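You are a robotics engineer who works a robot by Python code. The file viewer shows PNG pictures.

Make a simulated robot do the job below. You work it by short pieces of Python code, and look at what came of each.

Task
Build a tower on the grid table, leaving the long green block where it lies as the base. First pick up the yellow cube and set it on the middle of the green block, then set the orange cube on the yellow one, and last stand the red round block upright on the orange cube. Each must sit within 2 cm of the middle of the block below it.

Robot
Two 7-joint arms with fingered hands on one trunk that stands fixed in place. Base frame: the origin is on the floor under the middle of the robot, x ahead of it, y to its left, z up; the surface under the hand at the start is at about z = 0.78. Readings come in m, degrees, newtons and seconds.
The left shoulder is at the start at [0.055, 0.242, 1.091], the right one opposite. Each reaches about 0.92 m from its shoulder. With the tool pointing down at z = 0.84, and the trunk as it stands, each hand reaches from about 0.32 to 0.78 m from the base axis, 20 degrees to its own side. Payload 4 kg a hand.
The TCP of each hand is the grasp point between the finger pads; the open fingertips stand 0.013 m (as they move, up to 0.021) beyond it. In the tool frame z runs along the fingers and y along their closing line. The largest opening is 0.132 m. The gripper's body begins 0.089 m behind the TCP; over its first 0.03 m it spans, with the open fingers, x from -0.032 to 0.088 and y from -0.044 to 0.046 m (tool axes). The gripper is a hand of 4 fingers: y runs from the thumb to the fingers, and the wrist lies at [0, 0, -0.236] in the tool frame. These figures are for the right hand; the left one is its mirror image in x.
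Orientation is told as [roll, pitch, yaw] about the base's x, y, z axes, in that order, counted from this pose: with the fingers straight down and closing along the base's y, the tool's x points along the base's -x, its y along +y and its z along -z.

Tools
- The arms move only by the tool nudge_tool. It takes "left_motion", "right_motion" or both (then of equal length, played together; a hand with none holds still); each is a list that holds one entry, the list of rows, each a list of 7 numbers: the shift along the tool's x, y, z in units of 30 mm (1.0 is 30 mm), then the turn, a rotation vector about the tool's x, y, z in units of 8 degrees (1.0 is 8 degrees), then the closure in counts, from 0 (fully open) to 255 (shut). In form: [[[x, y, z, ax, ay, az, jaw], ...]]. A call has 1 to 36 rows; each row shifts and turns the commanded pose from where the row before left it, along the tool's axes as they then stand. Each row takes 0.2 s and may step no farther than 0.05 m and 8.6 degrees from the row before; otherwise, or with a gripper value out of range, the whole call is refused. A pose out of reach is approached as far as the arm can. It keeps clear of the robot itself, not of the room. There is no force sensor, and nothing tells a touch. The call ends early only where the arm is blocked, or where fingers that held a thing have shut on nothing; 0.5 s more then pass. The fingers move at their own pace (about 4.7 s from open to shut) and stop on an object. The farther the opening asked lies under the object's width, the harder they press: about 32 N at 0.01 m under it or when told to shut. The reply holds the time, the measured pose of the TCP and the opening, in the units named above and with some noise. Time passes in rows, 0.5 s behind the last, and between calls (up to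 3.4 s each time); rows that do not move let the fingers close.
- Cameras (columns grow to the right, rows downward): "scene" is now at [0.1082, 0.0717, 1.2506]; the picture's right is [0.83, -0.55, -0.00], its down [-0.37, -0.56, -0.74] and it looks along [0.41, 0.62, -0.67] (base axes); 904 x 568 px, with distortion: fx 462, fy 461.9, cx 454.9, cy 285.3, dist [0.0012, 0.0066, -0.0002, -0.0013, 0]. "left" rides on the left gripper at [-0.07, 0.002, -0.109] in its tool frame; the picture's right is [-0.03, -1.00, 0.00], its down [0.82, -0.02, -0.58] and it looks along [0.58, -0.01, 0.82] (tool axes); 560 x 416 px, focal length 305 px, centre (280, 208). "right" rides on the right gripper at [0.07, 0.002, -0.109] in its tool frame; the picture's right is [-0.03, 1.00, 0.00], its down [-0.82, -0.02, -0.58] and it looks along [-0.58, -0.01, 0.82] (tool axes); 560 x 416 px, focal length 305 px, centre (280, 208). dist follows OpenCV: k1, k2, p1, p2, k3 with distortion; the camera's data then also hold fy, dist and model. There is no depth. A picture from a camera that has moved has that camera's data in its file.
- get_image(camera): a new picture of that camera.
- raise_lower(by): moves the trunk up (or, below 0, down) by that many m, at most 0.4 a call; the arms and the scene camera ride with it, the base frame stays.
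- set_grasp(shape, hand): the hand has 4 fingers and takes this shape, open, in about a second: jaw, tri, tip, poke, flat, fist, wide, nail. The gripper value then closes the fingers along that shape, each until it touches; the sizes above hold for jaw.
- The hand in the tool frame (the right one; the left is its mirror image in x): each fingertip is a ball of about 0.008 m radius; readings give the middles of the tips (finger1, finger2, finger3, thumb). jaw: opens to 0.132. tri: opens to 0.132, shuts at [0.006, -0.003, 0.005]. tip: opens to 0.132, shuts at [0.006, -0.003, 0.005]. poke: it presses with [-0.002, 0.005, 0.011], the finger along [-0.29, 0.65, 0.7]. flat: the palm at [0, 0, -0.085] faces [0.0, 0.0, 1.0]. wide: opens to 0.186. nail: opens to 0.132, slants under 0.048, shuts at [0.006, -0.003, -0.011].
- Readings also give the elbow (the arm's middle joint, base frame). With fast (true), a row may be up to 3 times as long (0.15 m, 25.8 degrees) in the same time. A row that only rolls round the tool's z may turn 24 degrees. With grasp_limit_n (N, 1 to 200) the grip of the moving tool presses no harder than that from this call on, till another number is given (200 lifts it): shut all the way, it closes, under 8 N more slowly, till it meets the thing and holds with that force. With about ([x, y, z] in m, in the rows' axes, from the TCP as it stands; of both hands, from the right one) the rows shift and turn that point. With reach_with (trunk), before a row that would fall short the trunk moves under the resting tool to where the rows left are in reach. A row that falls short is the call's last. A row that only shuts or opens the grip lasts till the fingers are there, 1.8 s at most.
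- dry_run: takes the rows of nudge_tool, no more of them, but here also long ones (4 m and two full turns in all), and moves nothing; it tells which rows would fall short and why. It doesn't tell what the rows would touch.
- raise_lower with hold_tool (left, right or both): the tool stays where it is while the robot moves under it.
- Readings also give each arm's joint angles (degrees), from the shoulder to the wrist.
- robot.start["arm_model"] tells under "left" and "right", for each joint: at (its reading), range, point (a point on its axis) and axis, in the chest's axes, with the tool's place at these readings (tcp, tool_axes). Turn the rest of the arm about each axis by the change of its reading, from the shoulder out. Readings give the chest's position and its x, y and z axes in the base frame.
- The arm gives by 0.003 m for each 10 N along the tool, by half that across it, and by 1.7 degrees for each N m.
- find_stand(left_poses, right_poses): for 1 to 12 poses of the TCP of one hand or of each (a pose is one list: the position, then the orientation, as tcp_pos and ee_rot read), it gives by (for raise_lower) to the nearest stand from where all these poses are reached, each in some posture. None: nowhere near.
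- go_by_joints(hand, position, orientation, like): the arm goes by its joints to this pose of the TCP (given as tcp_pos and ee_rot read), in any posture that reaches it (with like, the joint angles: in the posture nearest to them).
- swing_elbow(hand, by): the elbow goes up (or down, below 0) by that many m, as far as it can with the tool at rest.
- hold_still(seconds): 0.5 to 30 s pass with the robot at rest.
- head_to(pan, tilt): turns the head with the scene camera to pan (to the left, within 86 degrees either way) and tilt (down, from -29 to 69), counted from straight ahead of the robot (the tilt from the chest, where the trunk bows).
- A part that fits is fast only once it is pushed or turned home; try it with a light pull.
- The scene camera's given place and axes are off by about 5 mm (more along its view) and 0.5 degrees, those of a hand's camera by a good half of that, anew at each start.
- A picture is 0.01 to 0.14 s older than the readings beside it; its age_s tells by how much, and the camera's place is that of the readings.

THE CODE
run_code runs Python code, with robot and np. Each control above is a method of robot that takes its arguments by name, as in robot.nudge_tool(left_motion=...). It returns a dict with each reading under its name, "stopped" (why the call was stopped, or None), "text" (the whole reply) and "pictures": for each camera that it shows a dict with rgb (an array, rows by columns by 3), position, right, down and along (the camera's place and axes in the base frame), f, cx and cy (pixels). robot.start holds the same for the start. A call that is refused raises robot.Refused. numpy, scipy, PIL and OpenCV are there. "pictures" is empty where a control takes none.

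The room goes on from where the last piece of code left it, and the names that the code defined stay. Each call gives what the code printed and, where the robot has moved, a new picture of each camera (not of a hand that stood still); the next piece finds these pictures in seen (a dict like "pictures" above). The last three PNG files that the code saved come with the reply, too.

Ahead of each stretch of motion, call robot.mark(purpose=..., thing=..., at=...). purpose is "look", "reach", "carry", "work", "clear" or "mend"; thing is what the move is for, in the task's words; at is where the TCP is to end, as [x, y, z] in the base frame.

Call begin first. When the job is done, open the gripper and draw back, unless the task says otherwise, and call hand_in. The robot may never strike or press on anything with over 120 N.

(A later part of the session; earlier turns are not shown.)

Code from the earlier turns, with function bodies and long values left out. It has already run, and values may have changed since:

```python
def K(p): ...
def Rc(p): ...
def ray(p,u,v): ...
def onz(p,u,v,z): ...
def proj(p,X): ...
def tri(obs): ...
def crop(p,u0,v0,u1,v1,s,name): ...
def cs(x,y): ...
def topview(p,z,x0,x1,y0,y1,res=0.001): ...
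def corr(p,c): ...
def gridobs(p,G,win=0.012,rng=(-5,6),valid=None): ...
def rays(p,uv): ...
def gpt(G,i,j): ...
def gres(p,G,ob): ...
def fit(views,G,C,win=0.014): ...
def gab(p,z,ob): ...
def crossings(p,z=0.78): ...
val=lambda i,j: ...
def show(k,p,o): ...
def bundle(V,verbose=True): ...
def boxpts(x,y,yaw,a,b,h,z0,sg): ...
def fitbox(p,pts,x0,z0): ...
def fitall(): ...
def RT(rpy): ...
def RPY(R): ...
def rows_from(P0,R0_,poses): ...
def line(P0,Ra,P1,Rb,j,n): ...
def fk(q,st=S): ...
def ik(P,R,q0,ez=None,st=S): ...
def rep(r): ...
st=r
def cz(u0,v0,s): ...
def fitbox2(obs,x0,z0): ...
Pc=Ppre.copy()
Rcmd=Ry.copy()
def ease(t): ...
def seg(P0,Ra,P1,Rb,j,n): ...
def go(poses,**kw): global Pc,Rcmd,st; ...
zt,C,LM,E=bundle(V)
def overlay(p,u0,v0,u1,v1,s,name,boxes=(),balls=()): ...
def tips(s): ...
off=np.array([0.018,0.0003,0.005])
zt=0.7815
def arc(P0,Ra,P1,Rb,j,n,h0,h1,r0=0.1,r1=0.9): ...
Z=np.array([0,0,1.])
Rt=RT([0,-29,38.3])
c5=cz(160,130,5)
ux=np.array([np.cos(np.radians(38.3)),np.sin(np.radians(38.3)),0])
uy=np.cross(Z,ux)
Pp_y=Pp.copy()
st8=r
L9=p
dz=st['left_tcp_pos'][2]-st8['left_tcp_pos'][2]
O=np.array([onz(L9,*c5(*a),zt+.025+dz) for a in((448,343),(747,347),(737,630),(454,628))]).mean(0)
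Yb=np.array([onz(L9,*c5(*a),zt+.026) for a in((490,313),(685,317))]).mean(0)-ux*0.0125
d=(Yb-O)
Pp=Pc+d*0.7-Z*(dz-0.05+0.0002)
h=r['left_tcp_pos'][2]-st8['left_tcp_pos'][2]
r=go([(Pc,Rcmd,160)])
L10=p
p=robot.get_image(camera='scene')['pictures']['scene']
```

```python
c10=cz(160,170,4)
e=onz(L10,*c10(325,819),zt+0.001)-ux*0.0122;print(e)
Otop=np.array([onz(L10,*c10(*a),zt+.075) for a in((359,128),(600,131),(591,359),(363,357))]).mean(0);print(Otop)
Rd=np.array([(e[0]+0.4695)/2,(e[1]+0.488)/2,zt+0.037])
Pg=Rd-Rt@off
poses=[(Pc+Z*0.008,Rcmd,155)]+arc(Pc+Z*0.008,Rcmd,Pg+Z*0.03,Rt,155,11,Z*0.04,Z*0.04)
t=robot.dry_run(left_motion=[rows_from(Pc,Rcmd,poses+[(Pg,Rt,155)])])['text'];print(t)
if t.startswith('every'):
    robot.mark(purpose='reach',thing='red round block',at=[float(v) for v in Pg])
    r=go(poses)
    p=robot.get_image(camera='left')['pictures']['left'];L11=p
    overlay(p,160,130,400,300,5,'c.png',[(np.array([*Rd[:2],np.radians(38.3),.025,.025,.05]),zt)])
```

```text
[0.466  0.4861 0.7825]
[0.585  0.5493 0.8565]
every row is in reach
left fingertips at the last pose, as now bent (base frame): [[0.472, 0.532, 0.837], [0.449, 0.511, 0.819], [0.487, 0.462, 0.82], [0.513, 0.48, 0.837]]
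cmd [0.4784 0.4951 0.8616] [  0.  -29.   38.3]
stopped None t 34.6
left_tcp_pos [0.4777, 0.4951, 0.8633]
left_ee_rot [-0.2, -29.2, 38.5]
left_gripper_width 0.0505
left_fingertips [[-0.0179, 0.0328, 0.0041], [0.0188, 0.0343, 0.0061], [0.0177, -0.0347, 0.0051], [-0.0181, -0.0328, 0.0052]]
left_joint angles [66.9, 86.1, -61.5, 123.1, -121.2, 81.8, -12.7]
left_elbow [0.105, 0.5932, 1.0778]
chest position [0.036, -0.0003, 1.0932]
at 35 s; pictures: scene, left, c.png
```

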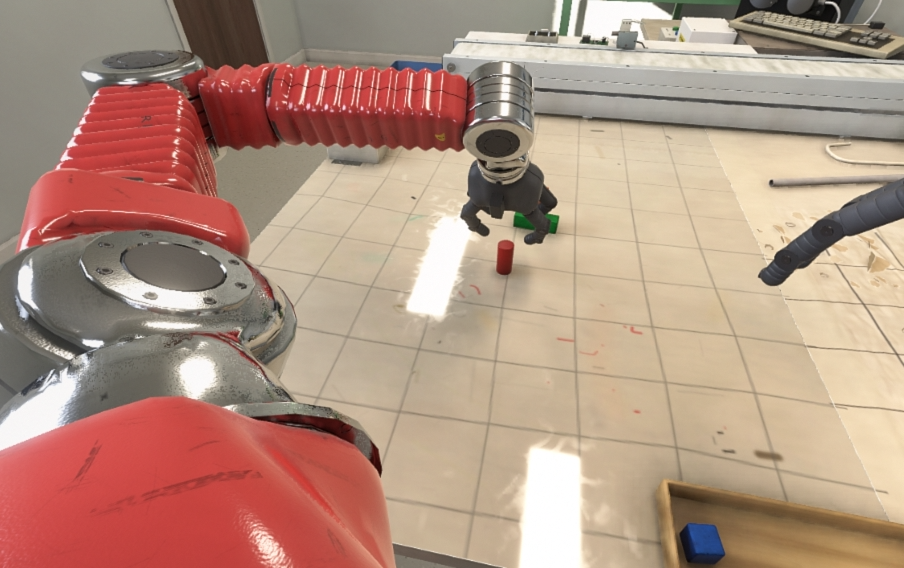

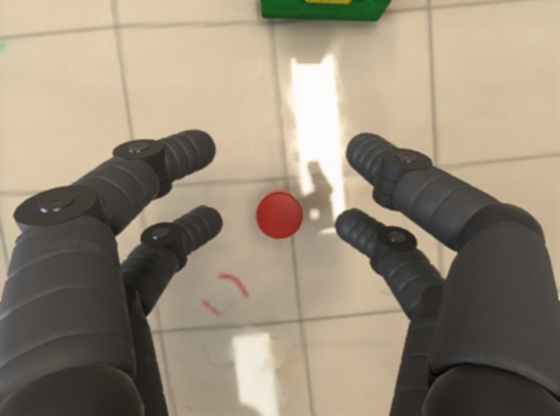

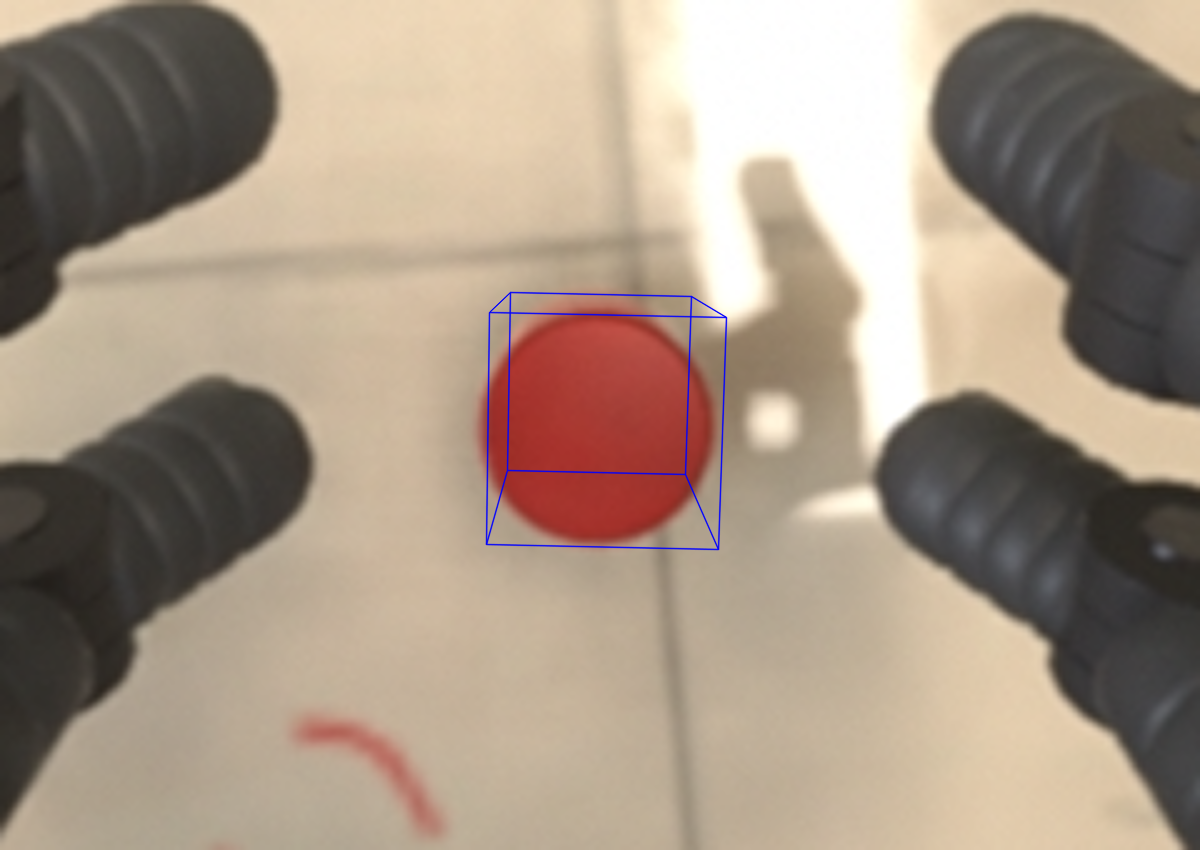

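```python
Rtop=onz(L11,*c5(596,427),zt+0.05)
tm=onz(L11,*c5(595,468),tips(st)[1:3,2].mean())
d=Rtop-tm;print(Rtop,tm,d@np.c_[ux,uy],tips(st)[1:3].mean(0))
Pg=Pc+np.r_[d[:2],-0.031]
robot.mark(purpose='reach',thing='red round block',at=[float(v) for v in Pg])
r=go(seg(Pc,Rcmd,Pg,Rt,185,5))
p=robot.get_image(camera='left')['pictures']['left'];L12=p
overlay(p,200,170,360,290,7,'c.png')
```

```text
[0.4675 0.4881 0.8315] [0.4661 0.4873 0.8495] [ 0.0016 -0.0003] [0.4675 0.4867 0.8495]
cmd [0.4798 0.4958 0.8306] [  0.  -29.   38.3]
stopped None t 36.0
left_tcp_pos [0.4798, 0.4947, 0.8334]
left_ee_rot [-0.2, -29.2, 38.5]
left_gripper_width 0.0359
left_fingertips [[-0.0174, 0.0261, 0.0048], [0.018, 0.0256, 0.0051], [0.0173, -0.0264, 0.0055], [-0.0182, -0.0261, 0.0048]]
left_joint angles [63.8, 85.5, -63.6, 122.2, -124.7, 78.2, -10.9]
left_elbow [0.1097, 0.593, 1.0711]
chest position [0.036, -0.0003, 1.0932]
at 36 s; pictures: scene, left, c.png
```

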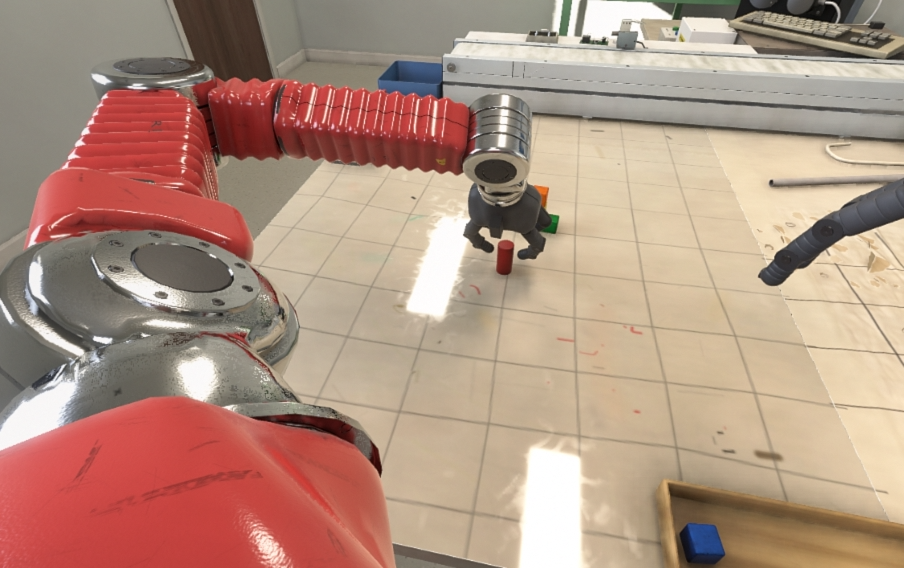

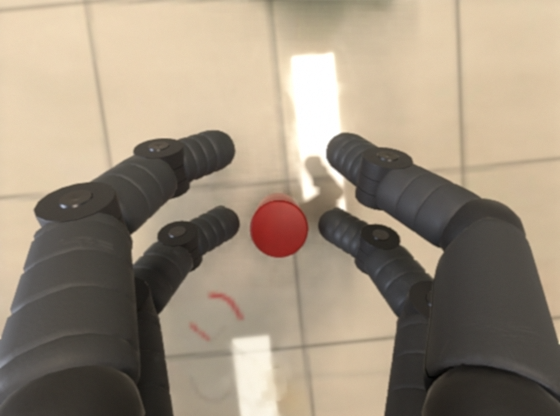

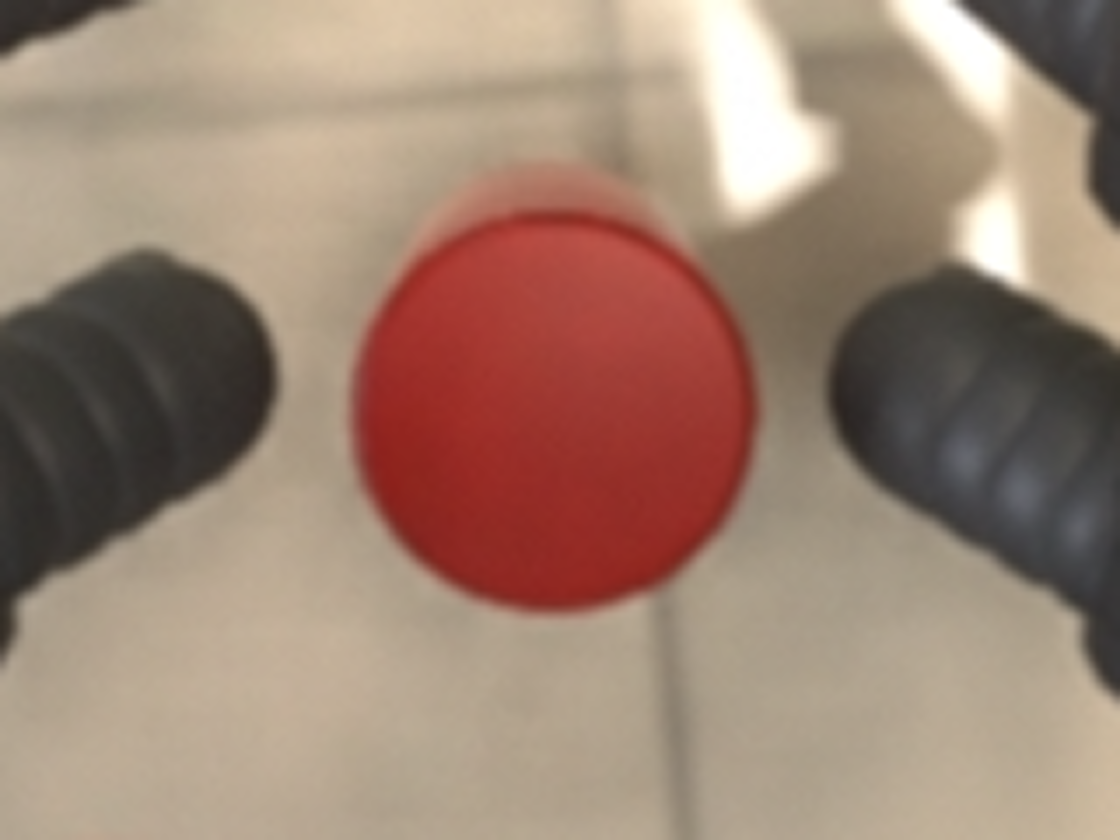

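```python
st12=st
r=go([(Pc,Rcmd,225)],grasp_limit_n=10);st13=r
p=robot.get_image(camera='left')['pictures']['left'];L13=p
overlay(p,200,170,360,290,7,'c.png')
p=robot.get_image(camera='scene')['pictures']['scene']
overlay(corr(p,C['scene']),455,180,575,285,8,'d.png')
```

```text
cmd [0.4798 0.4958 0.8306] [  0.  -29.   38.3]
stopped None t 37.3
left_tcp_pos [0.4798, 0.4948, 0.8335]
left_ee_rot [-0.2, -29.2, 38.5]
left_gripper_width 0.0179
left_fingertips [[-0.0187, 0.0064, -0.0001], [0.0181, 0.0186, 0.0045], [0.018, -0.0162, 0.0061], [-0.0187, -0.0082, 0.0021]]
left_joint angles [63.8, 85.5, -63.5, 122.3, -124.7, 78.2, -10.9]
left_elbow [0.1097, 0.593, 1.0711]
chest position [0.0361, -0.0003, 1.0932]
at 37 s; pictures: scene, left, c.png, d.png
```

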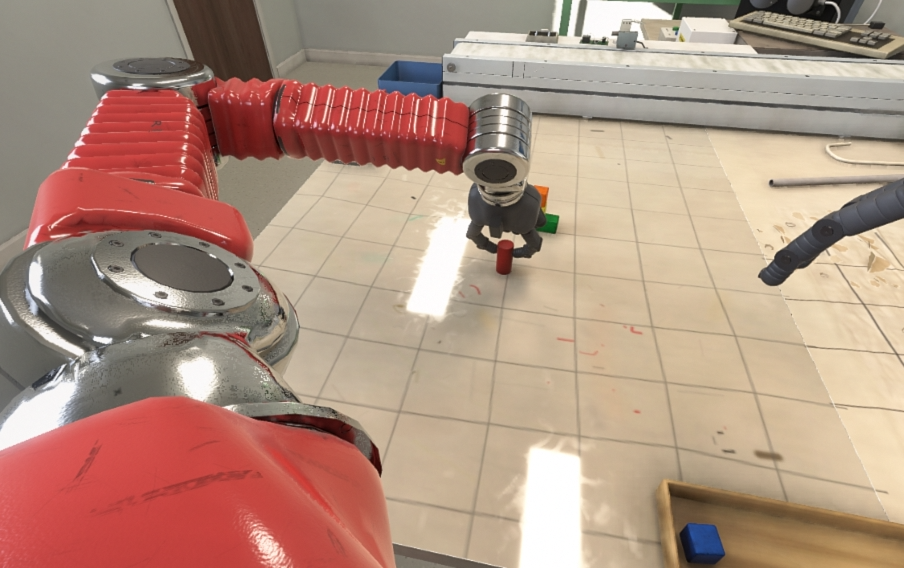

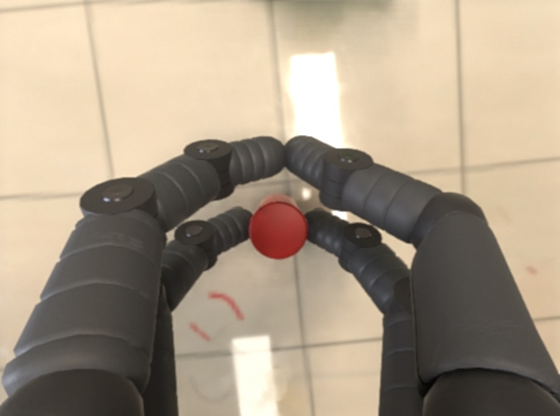

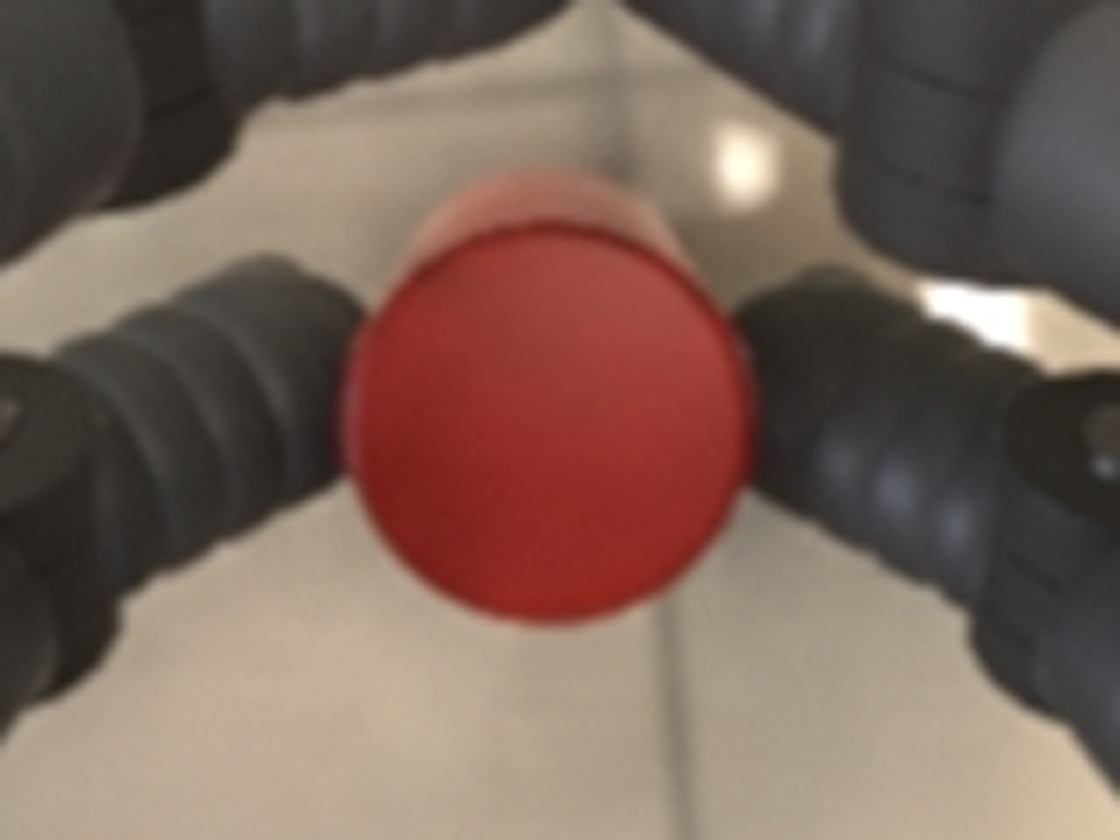

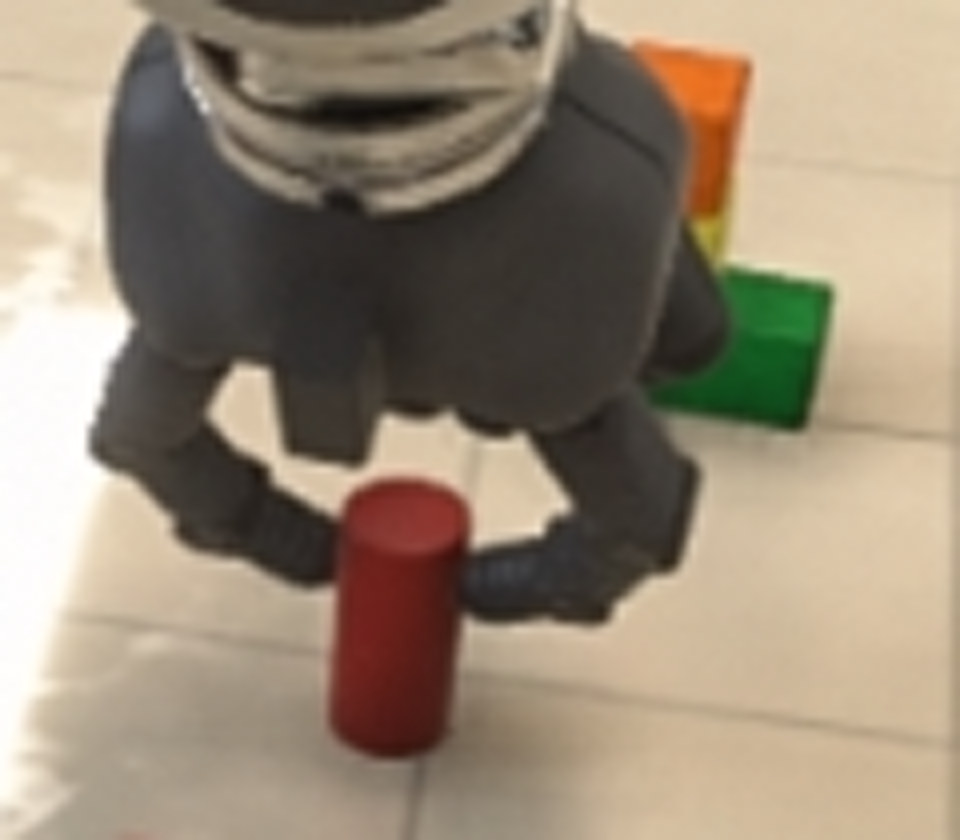

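```python
Pg_r=Pc.copy()
Pp=Pc+np.r_[(Otop-Rtop)[:2],0.075]+ux*0.0012
robot.mark(purpose='carry',thing='red round block',at=[float(v) for v in Pp])
r=go(arc(Pc,Rcmd,Pp+Z*0.013,Rt,225,15,Z*0.11,Z*0.04))
p=robot.get_image(camera='left')['pictures']['left'];L14=p
overlay(p,200,170,360,290,7,'c.png')
p=robot.get_image(camera='scene')['pictures']['scene']
overlay(corr(p,C['scene']),485,140,595,240,9,'d.png')
```

```text
cmd [0.5981 0.5578 0.9186] [  0.  -29.   38.3]
stopped None t 40.8
left_tcp_pos [0.5977, 0.5569, 0.9206]
left_ee_rot [-0.2, -29.2, 38.5]
left_gripper_width 0.016
left_fingertips [[-0.0181, 0.0151, 0.0047], [0.0183, 0.0182, 0.0063], [0.0176, -0.0173, 0.0054], [-0.018, -0.0162, 0.0054]]
left_joint angles [78.2, 70.2, -58.6, 92.7, -120.5, 87.0, -33.7]
left_elbow [0.1973, 0.5642, 1.0559]
chest position [0.0363, -0.0003, 1.0928]
at 41 s; pictures: scene, left, c.png, d.png
```

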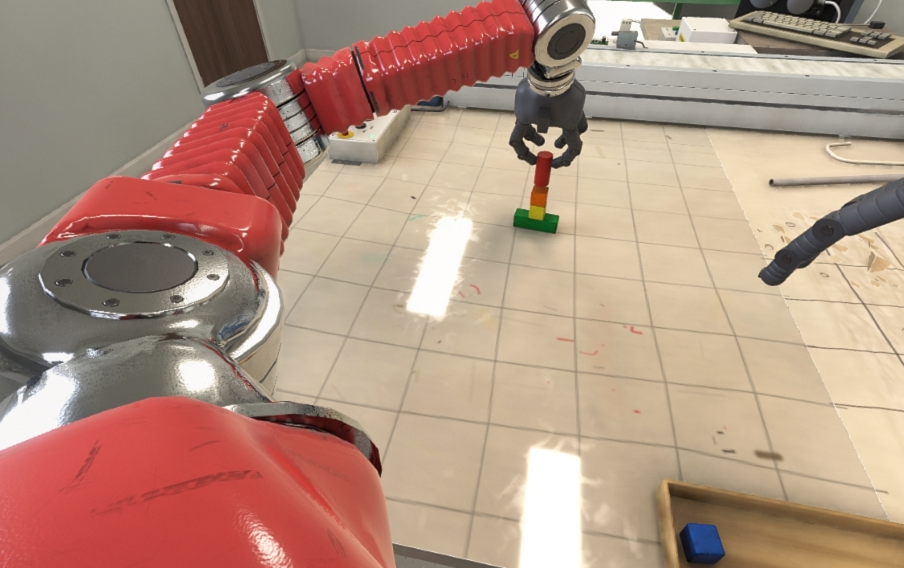

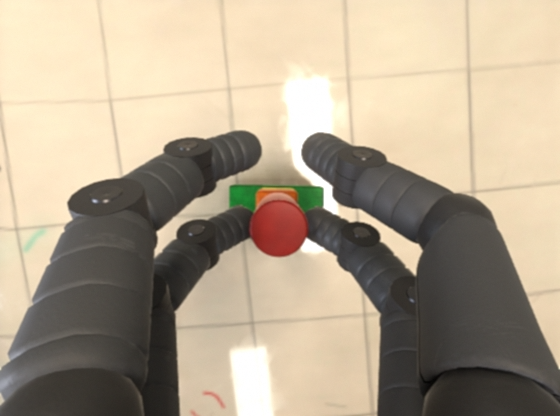

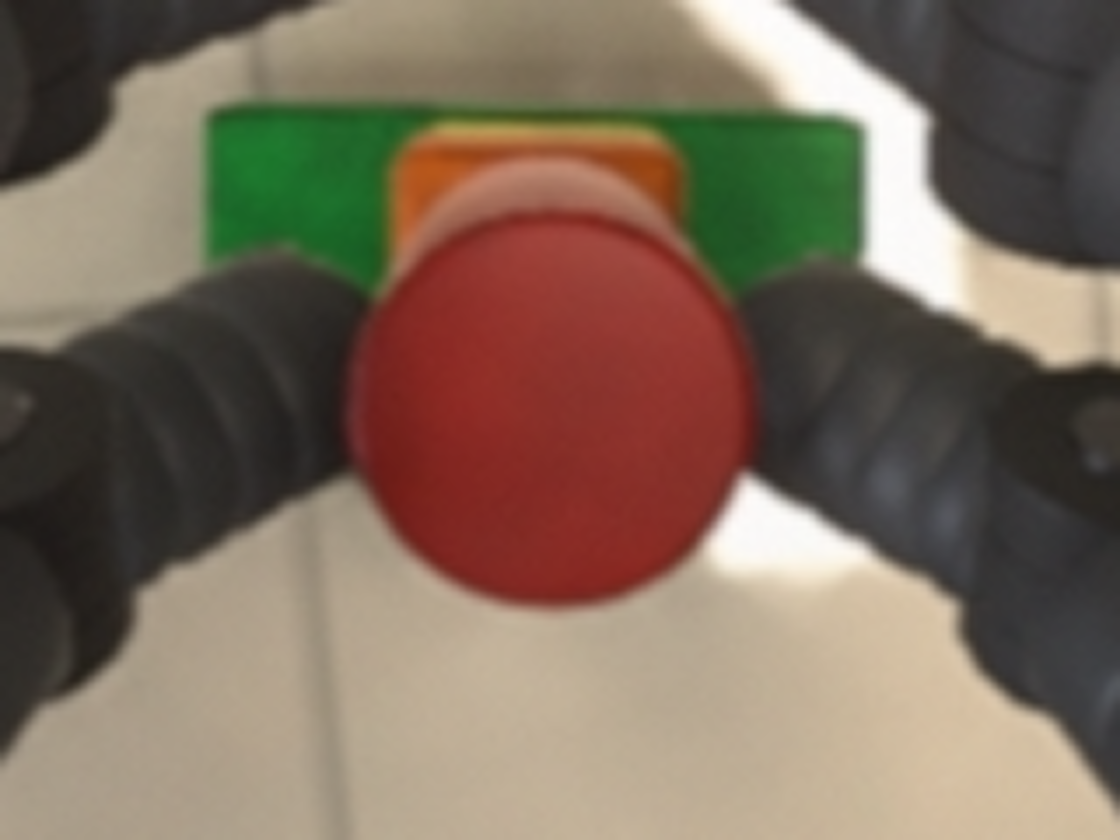

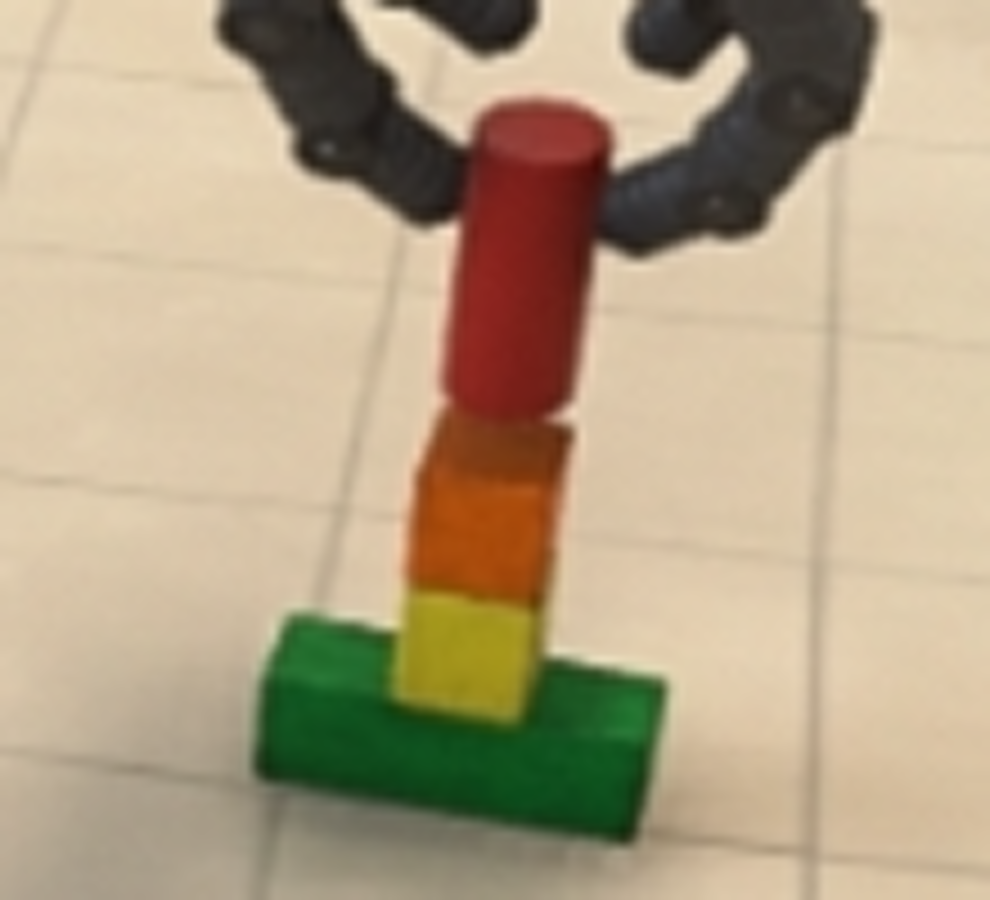

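```python
c7=cz(200,170,7)
dz=st['left_tcp_pos'][2]-st13['left_tcp_pos'][2]
Rb=onz(L14,*c7(548,155),zt+dz+0.001)-ux*0.0125;Rtp=onz(L14,*c7(554,408),zt+dz+0.05)
Ot=onz(L14,*c7(541,141),zt+0.0745)-ux*0.0125
d=Ot-Rb;d[2]=0;print(Rb,Rtp,Ot,d@np.c_[ux,uy],dz)
assert np.linalg.norm(d)<0.004
Pp=Pc+d+ux*0.0015-Z*(dz-0.075+0.0003)
robot.mark(purpose='carry',thing='red round block',at=[float(v) for v in Pp])
r=go(seg(Pc,Rcmd,Pp,Rt,225,5))
print('height over the pick',r['left_tcp_pos'][2]-st13['left_tcp_pos'][2])
p=robot.get_image(camera='left')['pictures']['left']
overlay(p,200,170,360,290,7,'c.png')
p=robot.get_image(camera='scene')['pictures']['scene']
overlay(corr(p,C['scene']),485,140,595,240,9,'d.png')
```

```text
[0.5858 0.5491 0.8696] [0.5856 0.5486 0.9186] [0.5859 0.5499 0.856 ] [0.0005 0.0005] 0.08709999999999996
cmd [0.5994 0.5594 0.9062] [  0.  -29.   38.3]
stopped None t 42.3
left_tcp_pos [0.5995, 0.558, 0.9078]
left_ee_rot [-0.2, -29.2, 38.5]
left_gripper_width 0.0161
left_fingertips [[-0.0181, 0.0151, 0.0047], [0.0183, 0.0182, 0.0063], [0.0176, -0.0173, 0.0054], [-0.018, -0.0162, 0.0054]]
left_joint angles [77.1, 70.2, -58.9, 92.3, -120.9, 85.4, -33.6]
left_elbow [0.1952, 0.5635, 1.0561]
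chest position [0.0361, -0.0005, 1.0929]
height over the pick 0.07430000000000003
at 42 s; pictures: scene, left, c.png, d.png
```

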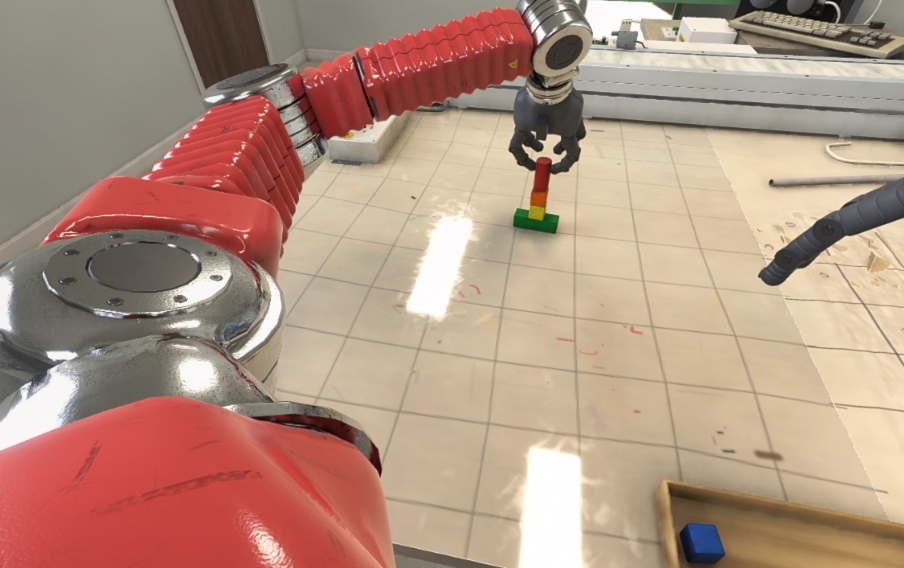

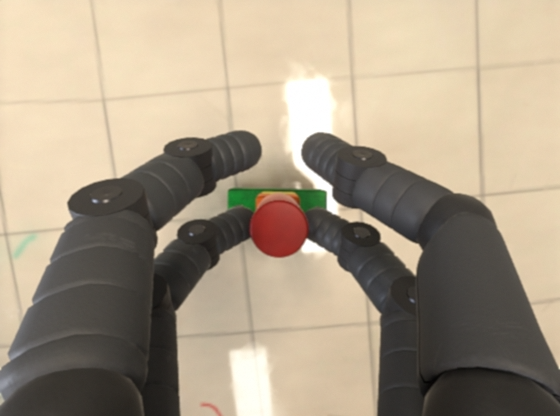

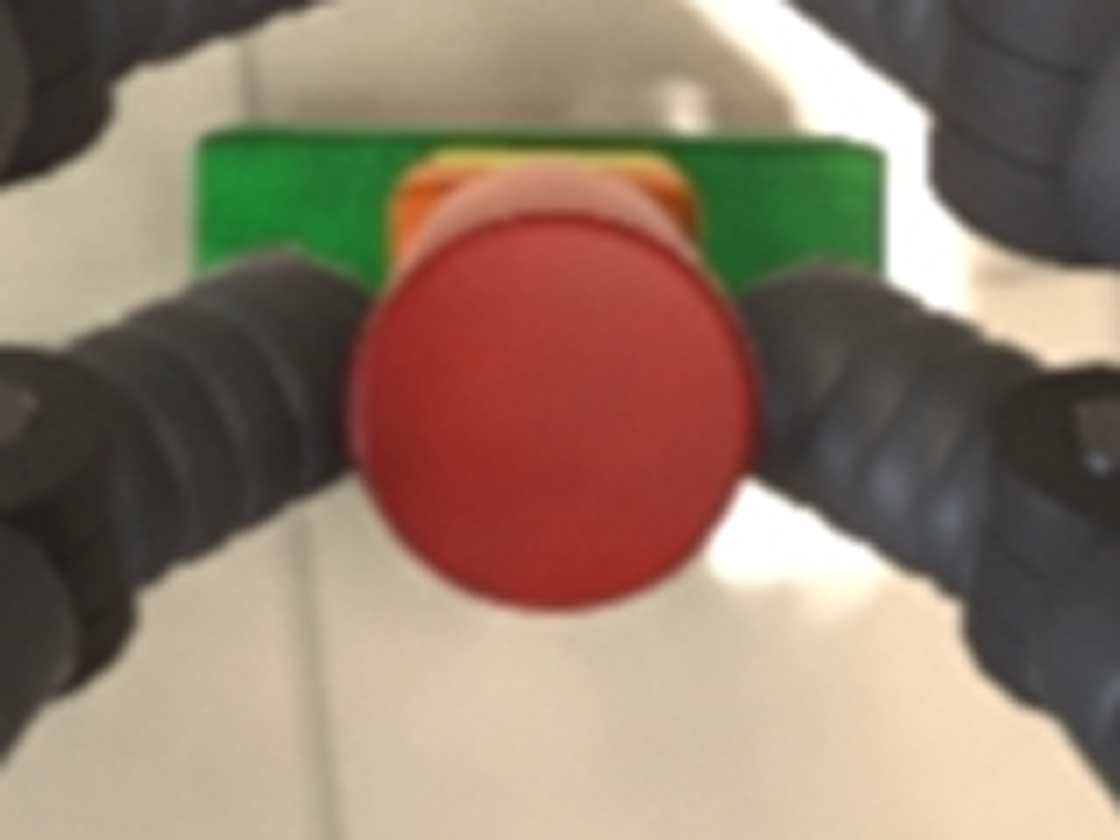

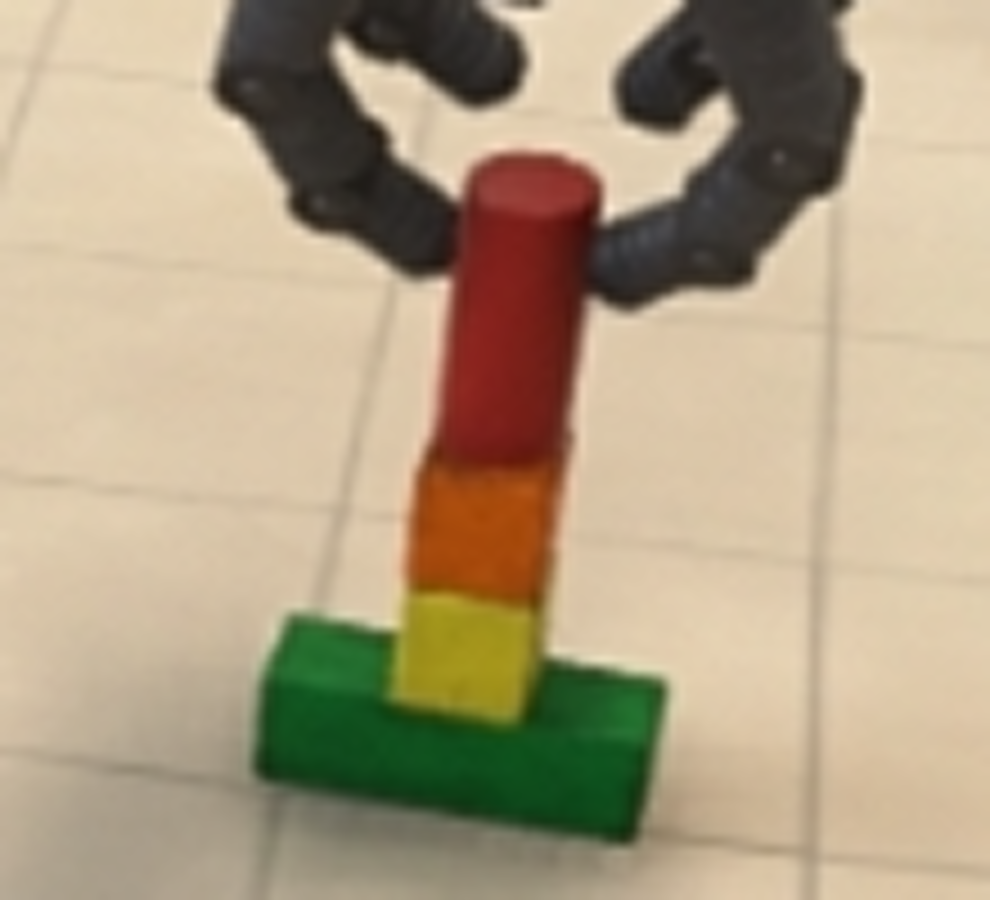

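```python
Pend=Pc+Z*0.14-ux*0.05
robot.mark(purpose='clear',thing='red round block',at=[float(v) for v in Pend])
r=go([(Pc,Rcmd,150)])
ft=np.array(r['left_fingertips'])
if r['stopped'] is None and abs(ft[:,1]).min()>0.028:
    r=go(arc(Pc,Rcmd,Pend,Rt,0,13,Z*0.06,-Z*0.04+ux*0.03))
p=robot.get_image(camera='scene')['pictures']['scene']
overlay(corr(p,C['scene']),485,140,595,240,9,'d.png')
p=robot.get_image(camera='left')['pictures']['left']
overlay(p,200,70,360,190,7,'c.png')
```

```text
cmd [0.5994 0.5594 0.9062] [  0.  -29.   38.3]
stopped None t 43.5
left_tcp_pos [0.5996, 0.5595, 0.9083]
left_ee_rot [-0.2, -29.2, 38.5]
left_gripper_width 0.0539
left_fingertips [[-0.0183, 0.035, 0.0044], [0.018, 0.0329, 0.0047], [0.0184, -0.0339, 0.0053], [-0.0182, -0.0348, 0.0054]]
left_joint angles [77.0, 70.2, -59.0, 92.3, -120.9, 85.3, -33.5]
left_elbow [0.1955, 0.5664, 1.0574]
chest position [0.0363, -0.0003, 1.0928]
cmd [0.5602 0.5284 1.0462] [  0.  -29.   38.3]
stopped None t 46.5
left_tcp_pos [0.5592, 0.5281, 1.0459]
left_ee_rot [-0.3, -29.2, 38.5]
left_gripper_width 0.1317
left_fingertips [[-0.0171, 0.0747, 0.0062], [0.0181, 0.0732, 0.0053], [0.0175, -0.0739, 0.0051], [-0.0183, -0.0742, 0.0047]]
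left_joint angles [90.3, 69.0, -52.6, 97.8, -116.2, 105.9, -34.3]
left_elbow [0.2058, 0.5655, 1.0888]
chest position [0.0362, -0.0004, 1.0928]
at 47 s; pictures: scene, left, d.png, c.png
```

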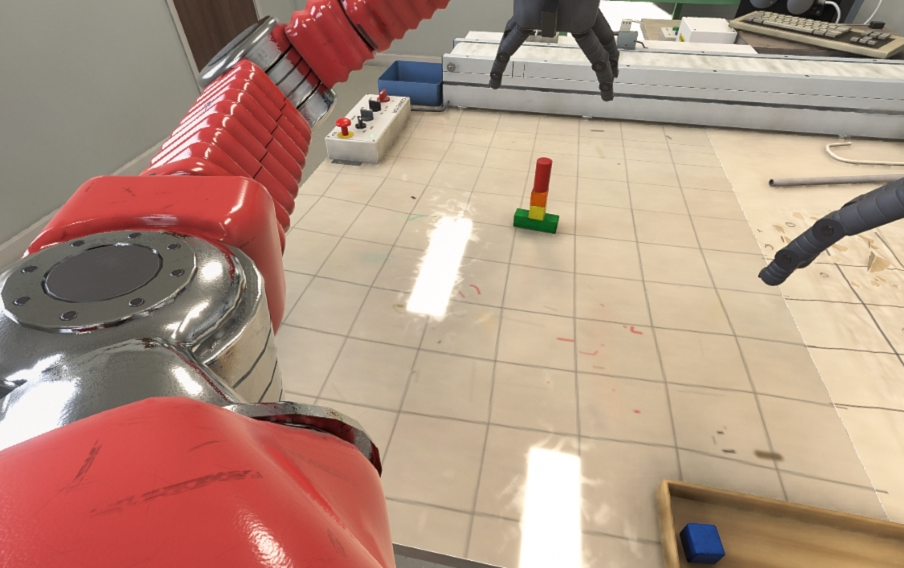

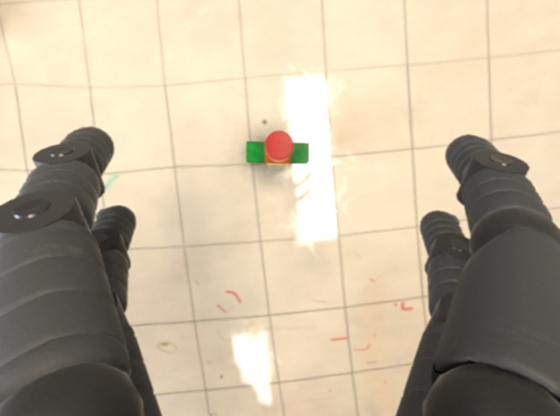

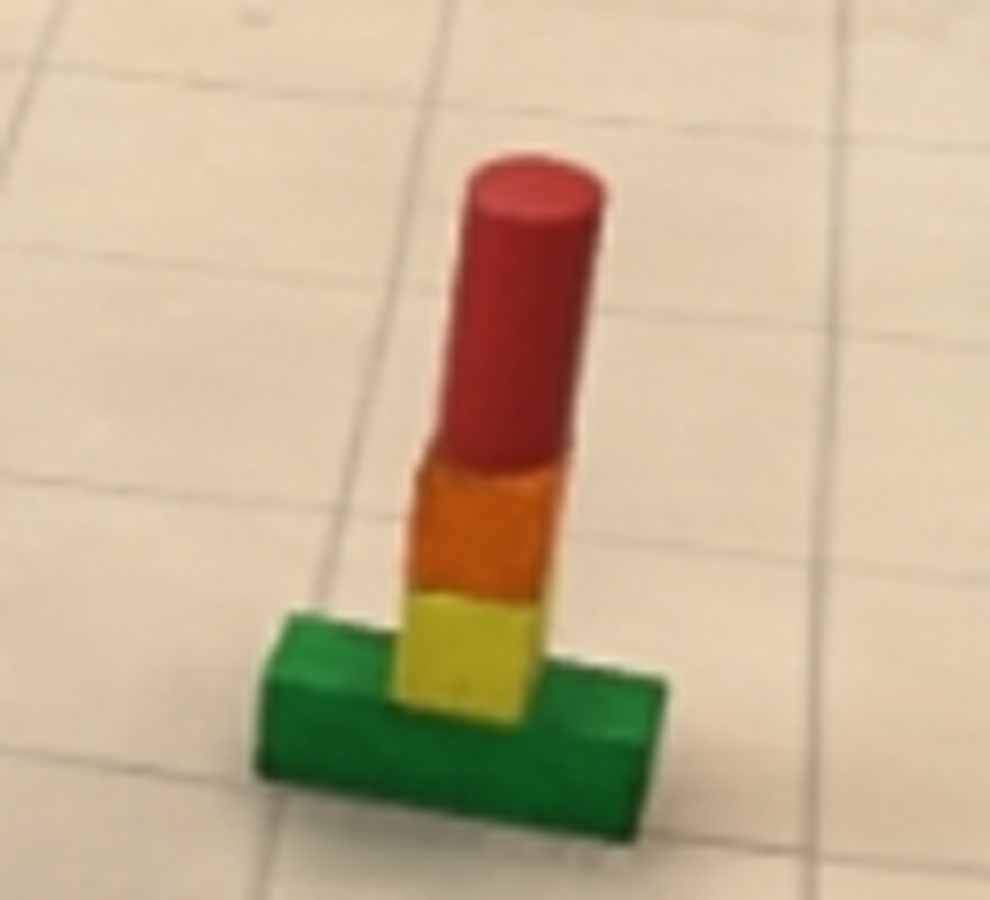

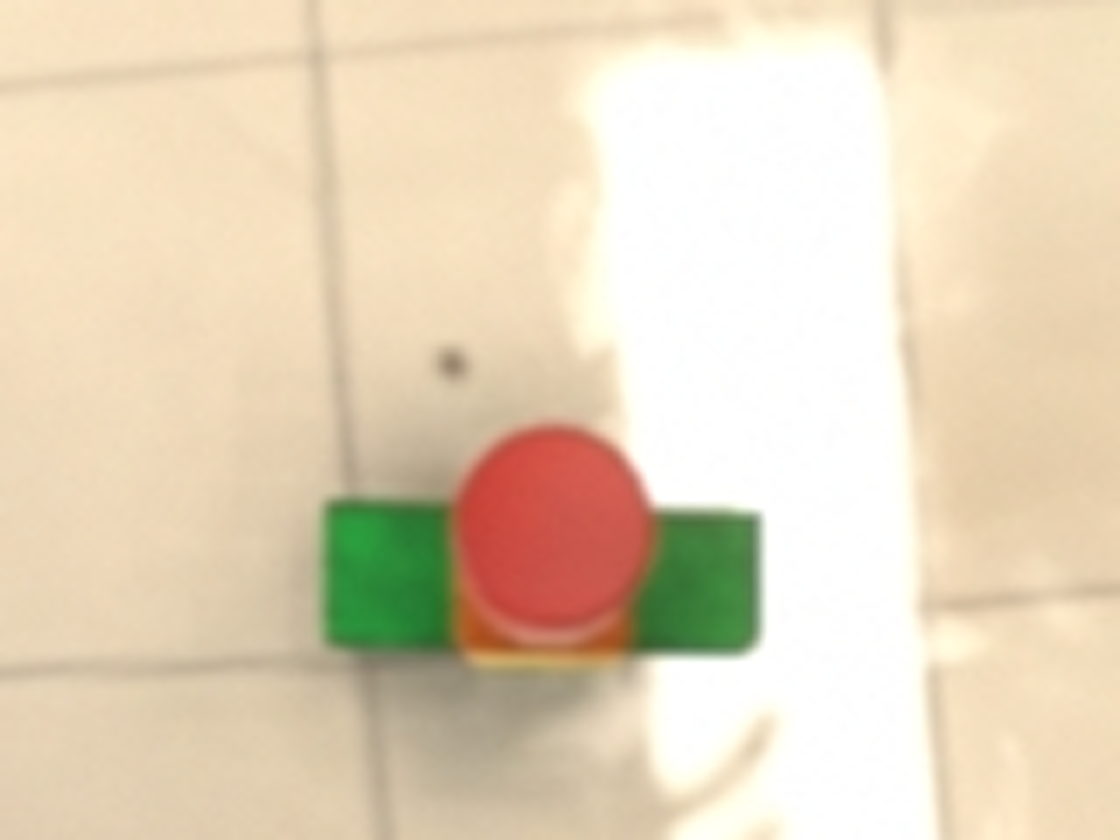

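Request:
hand_in()

```text
Handed in.
```

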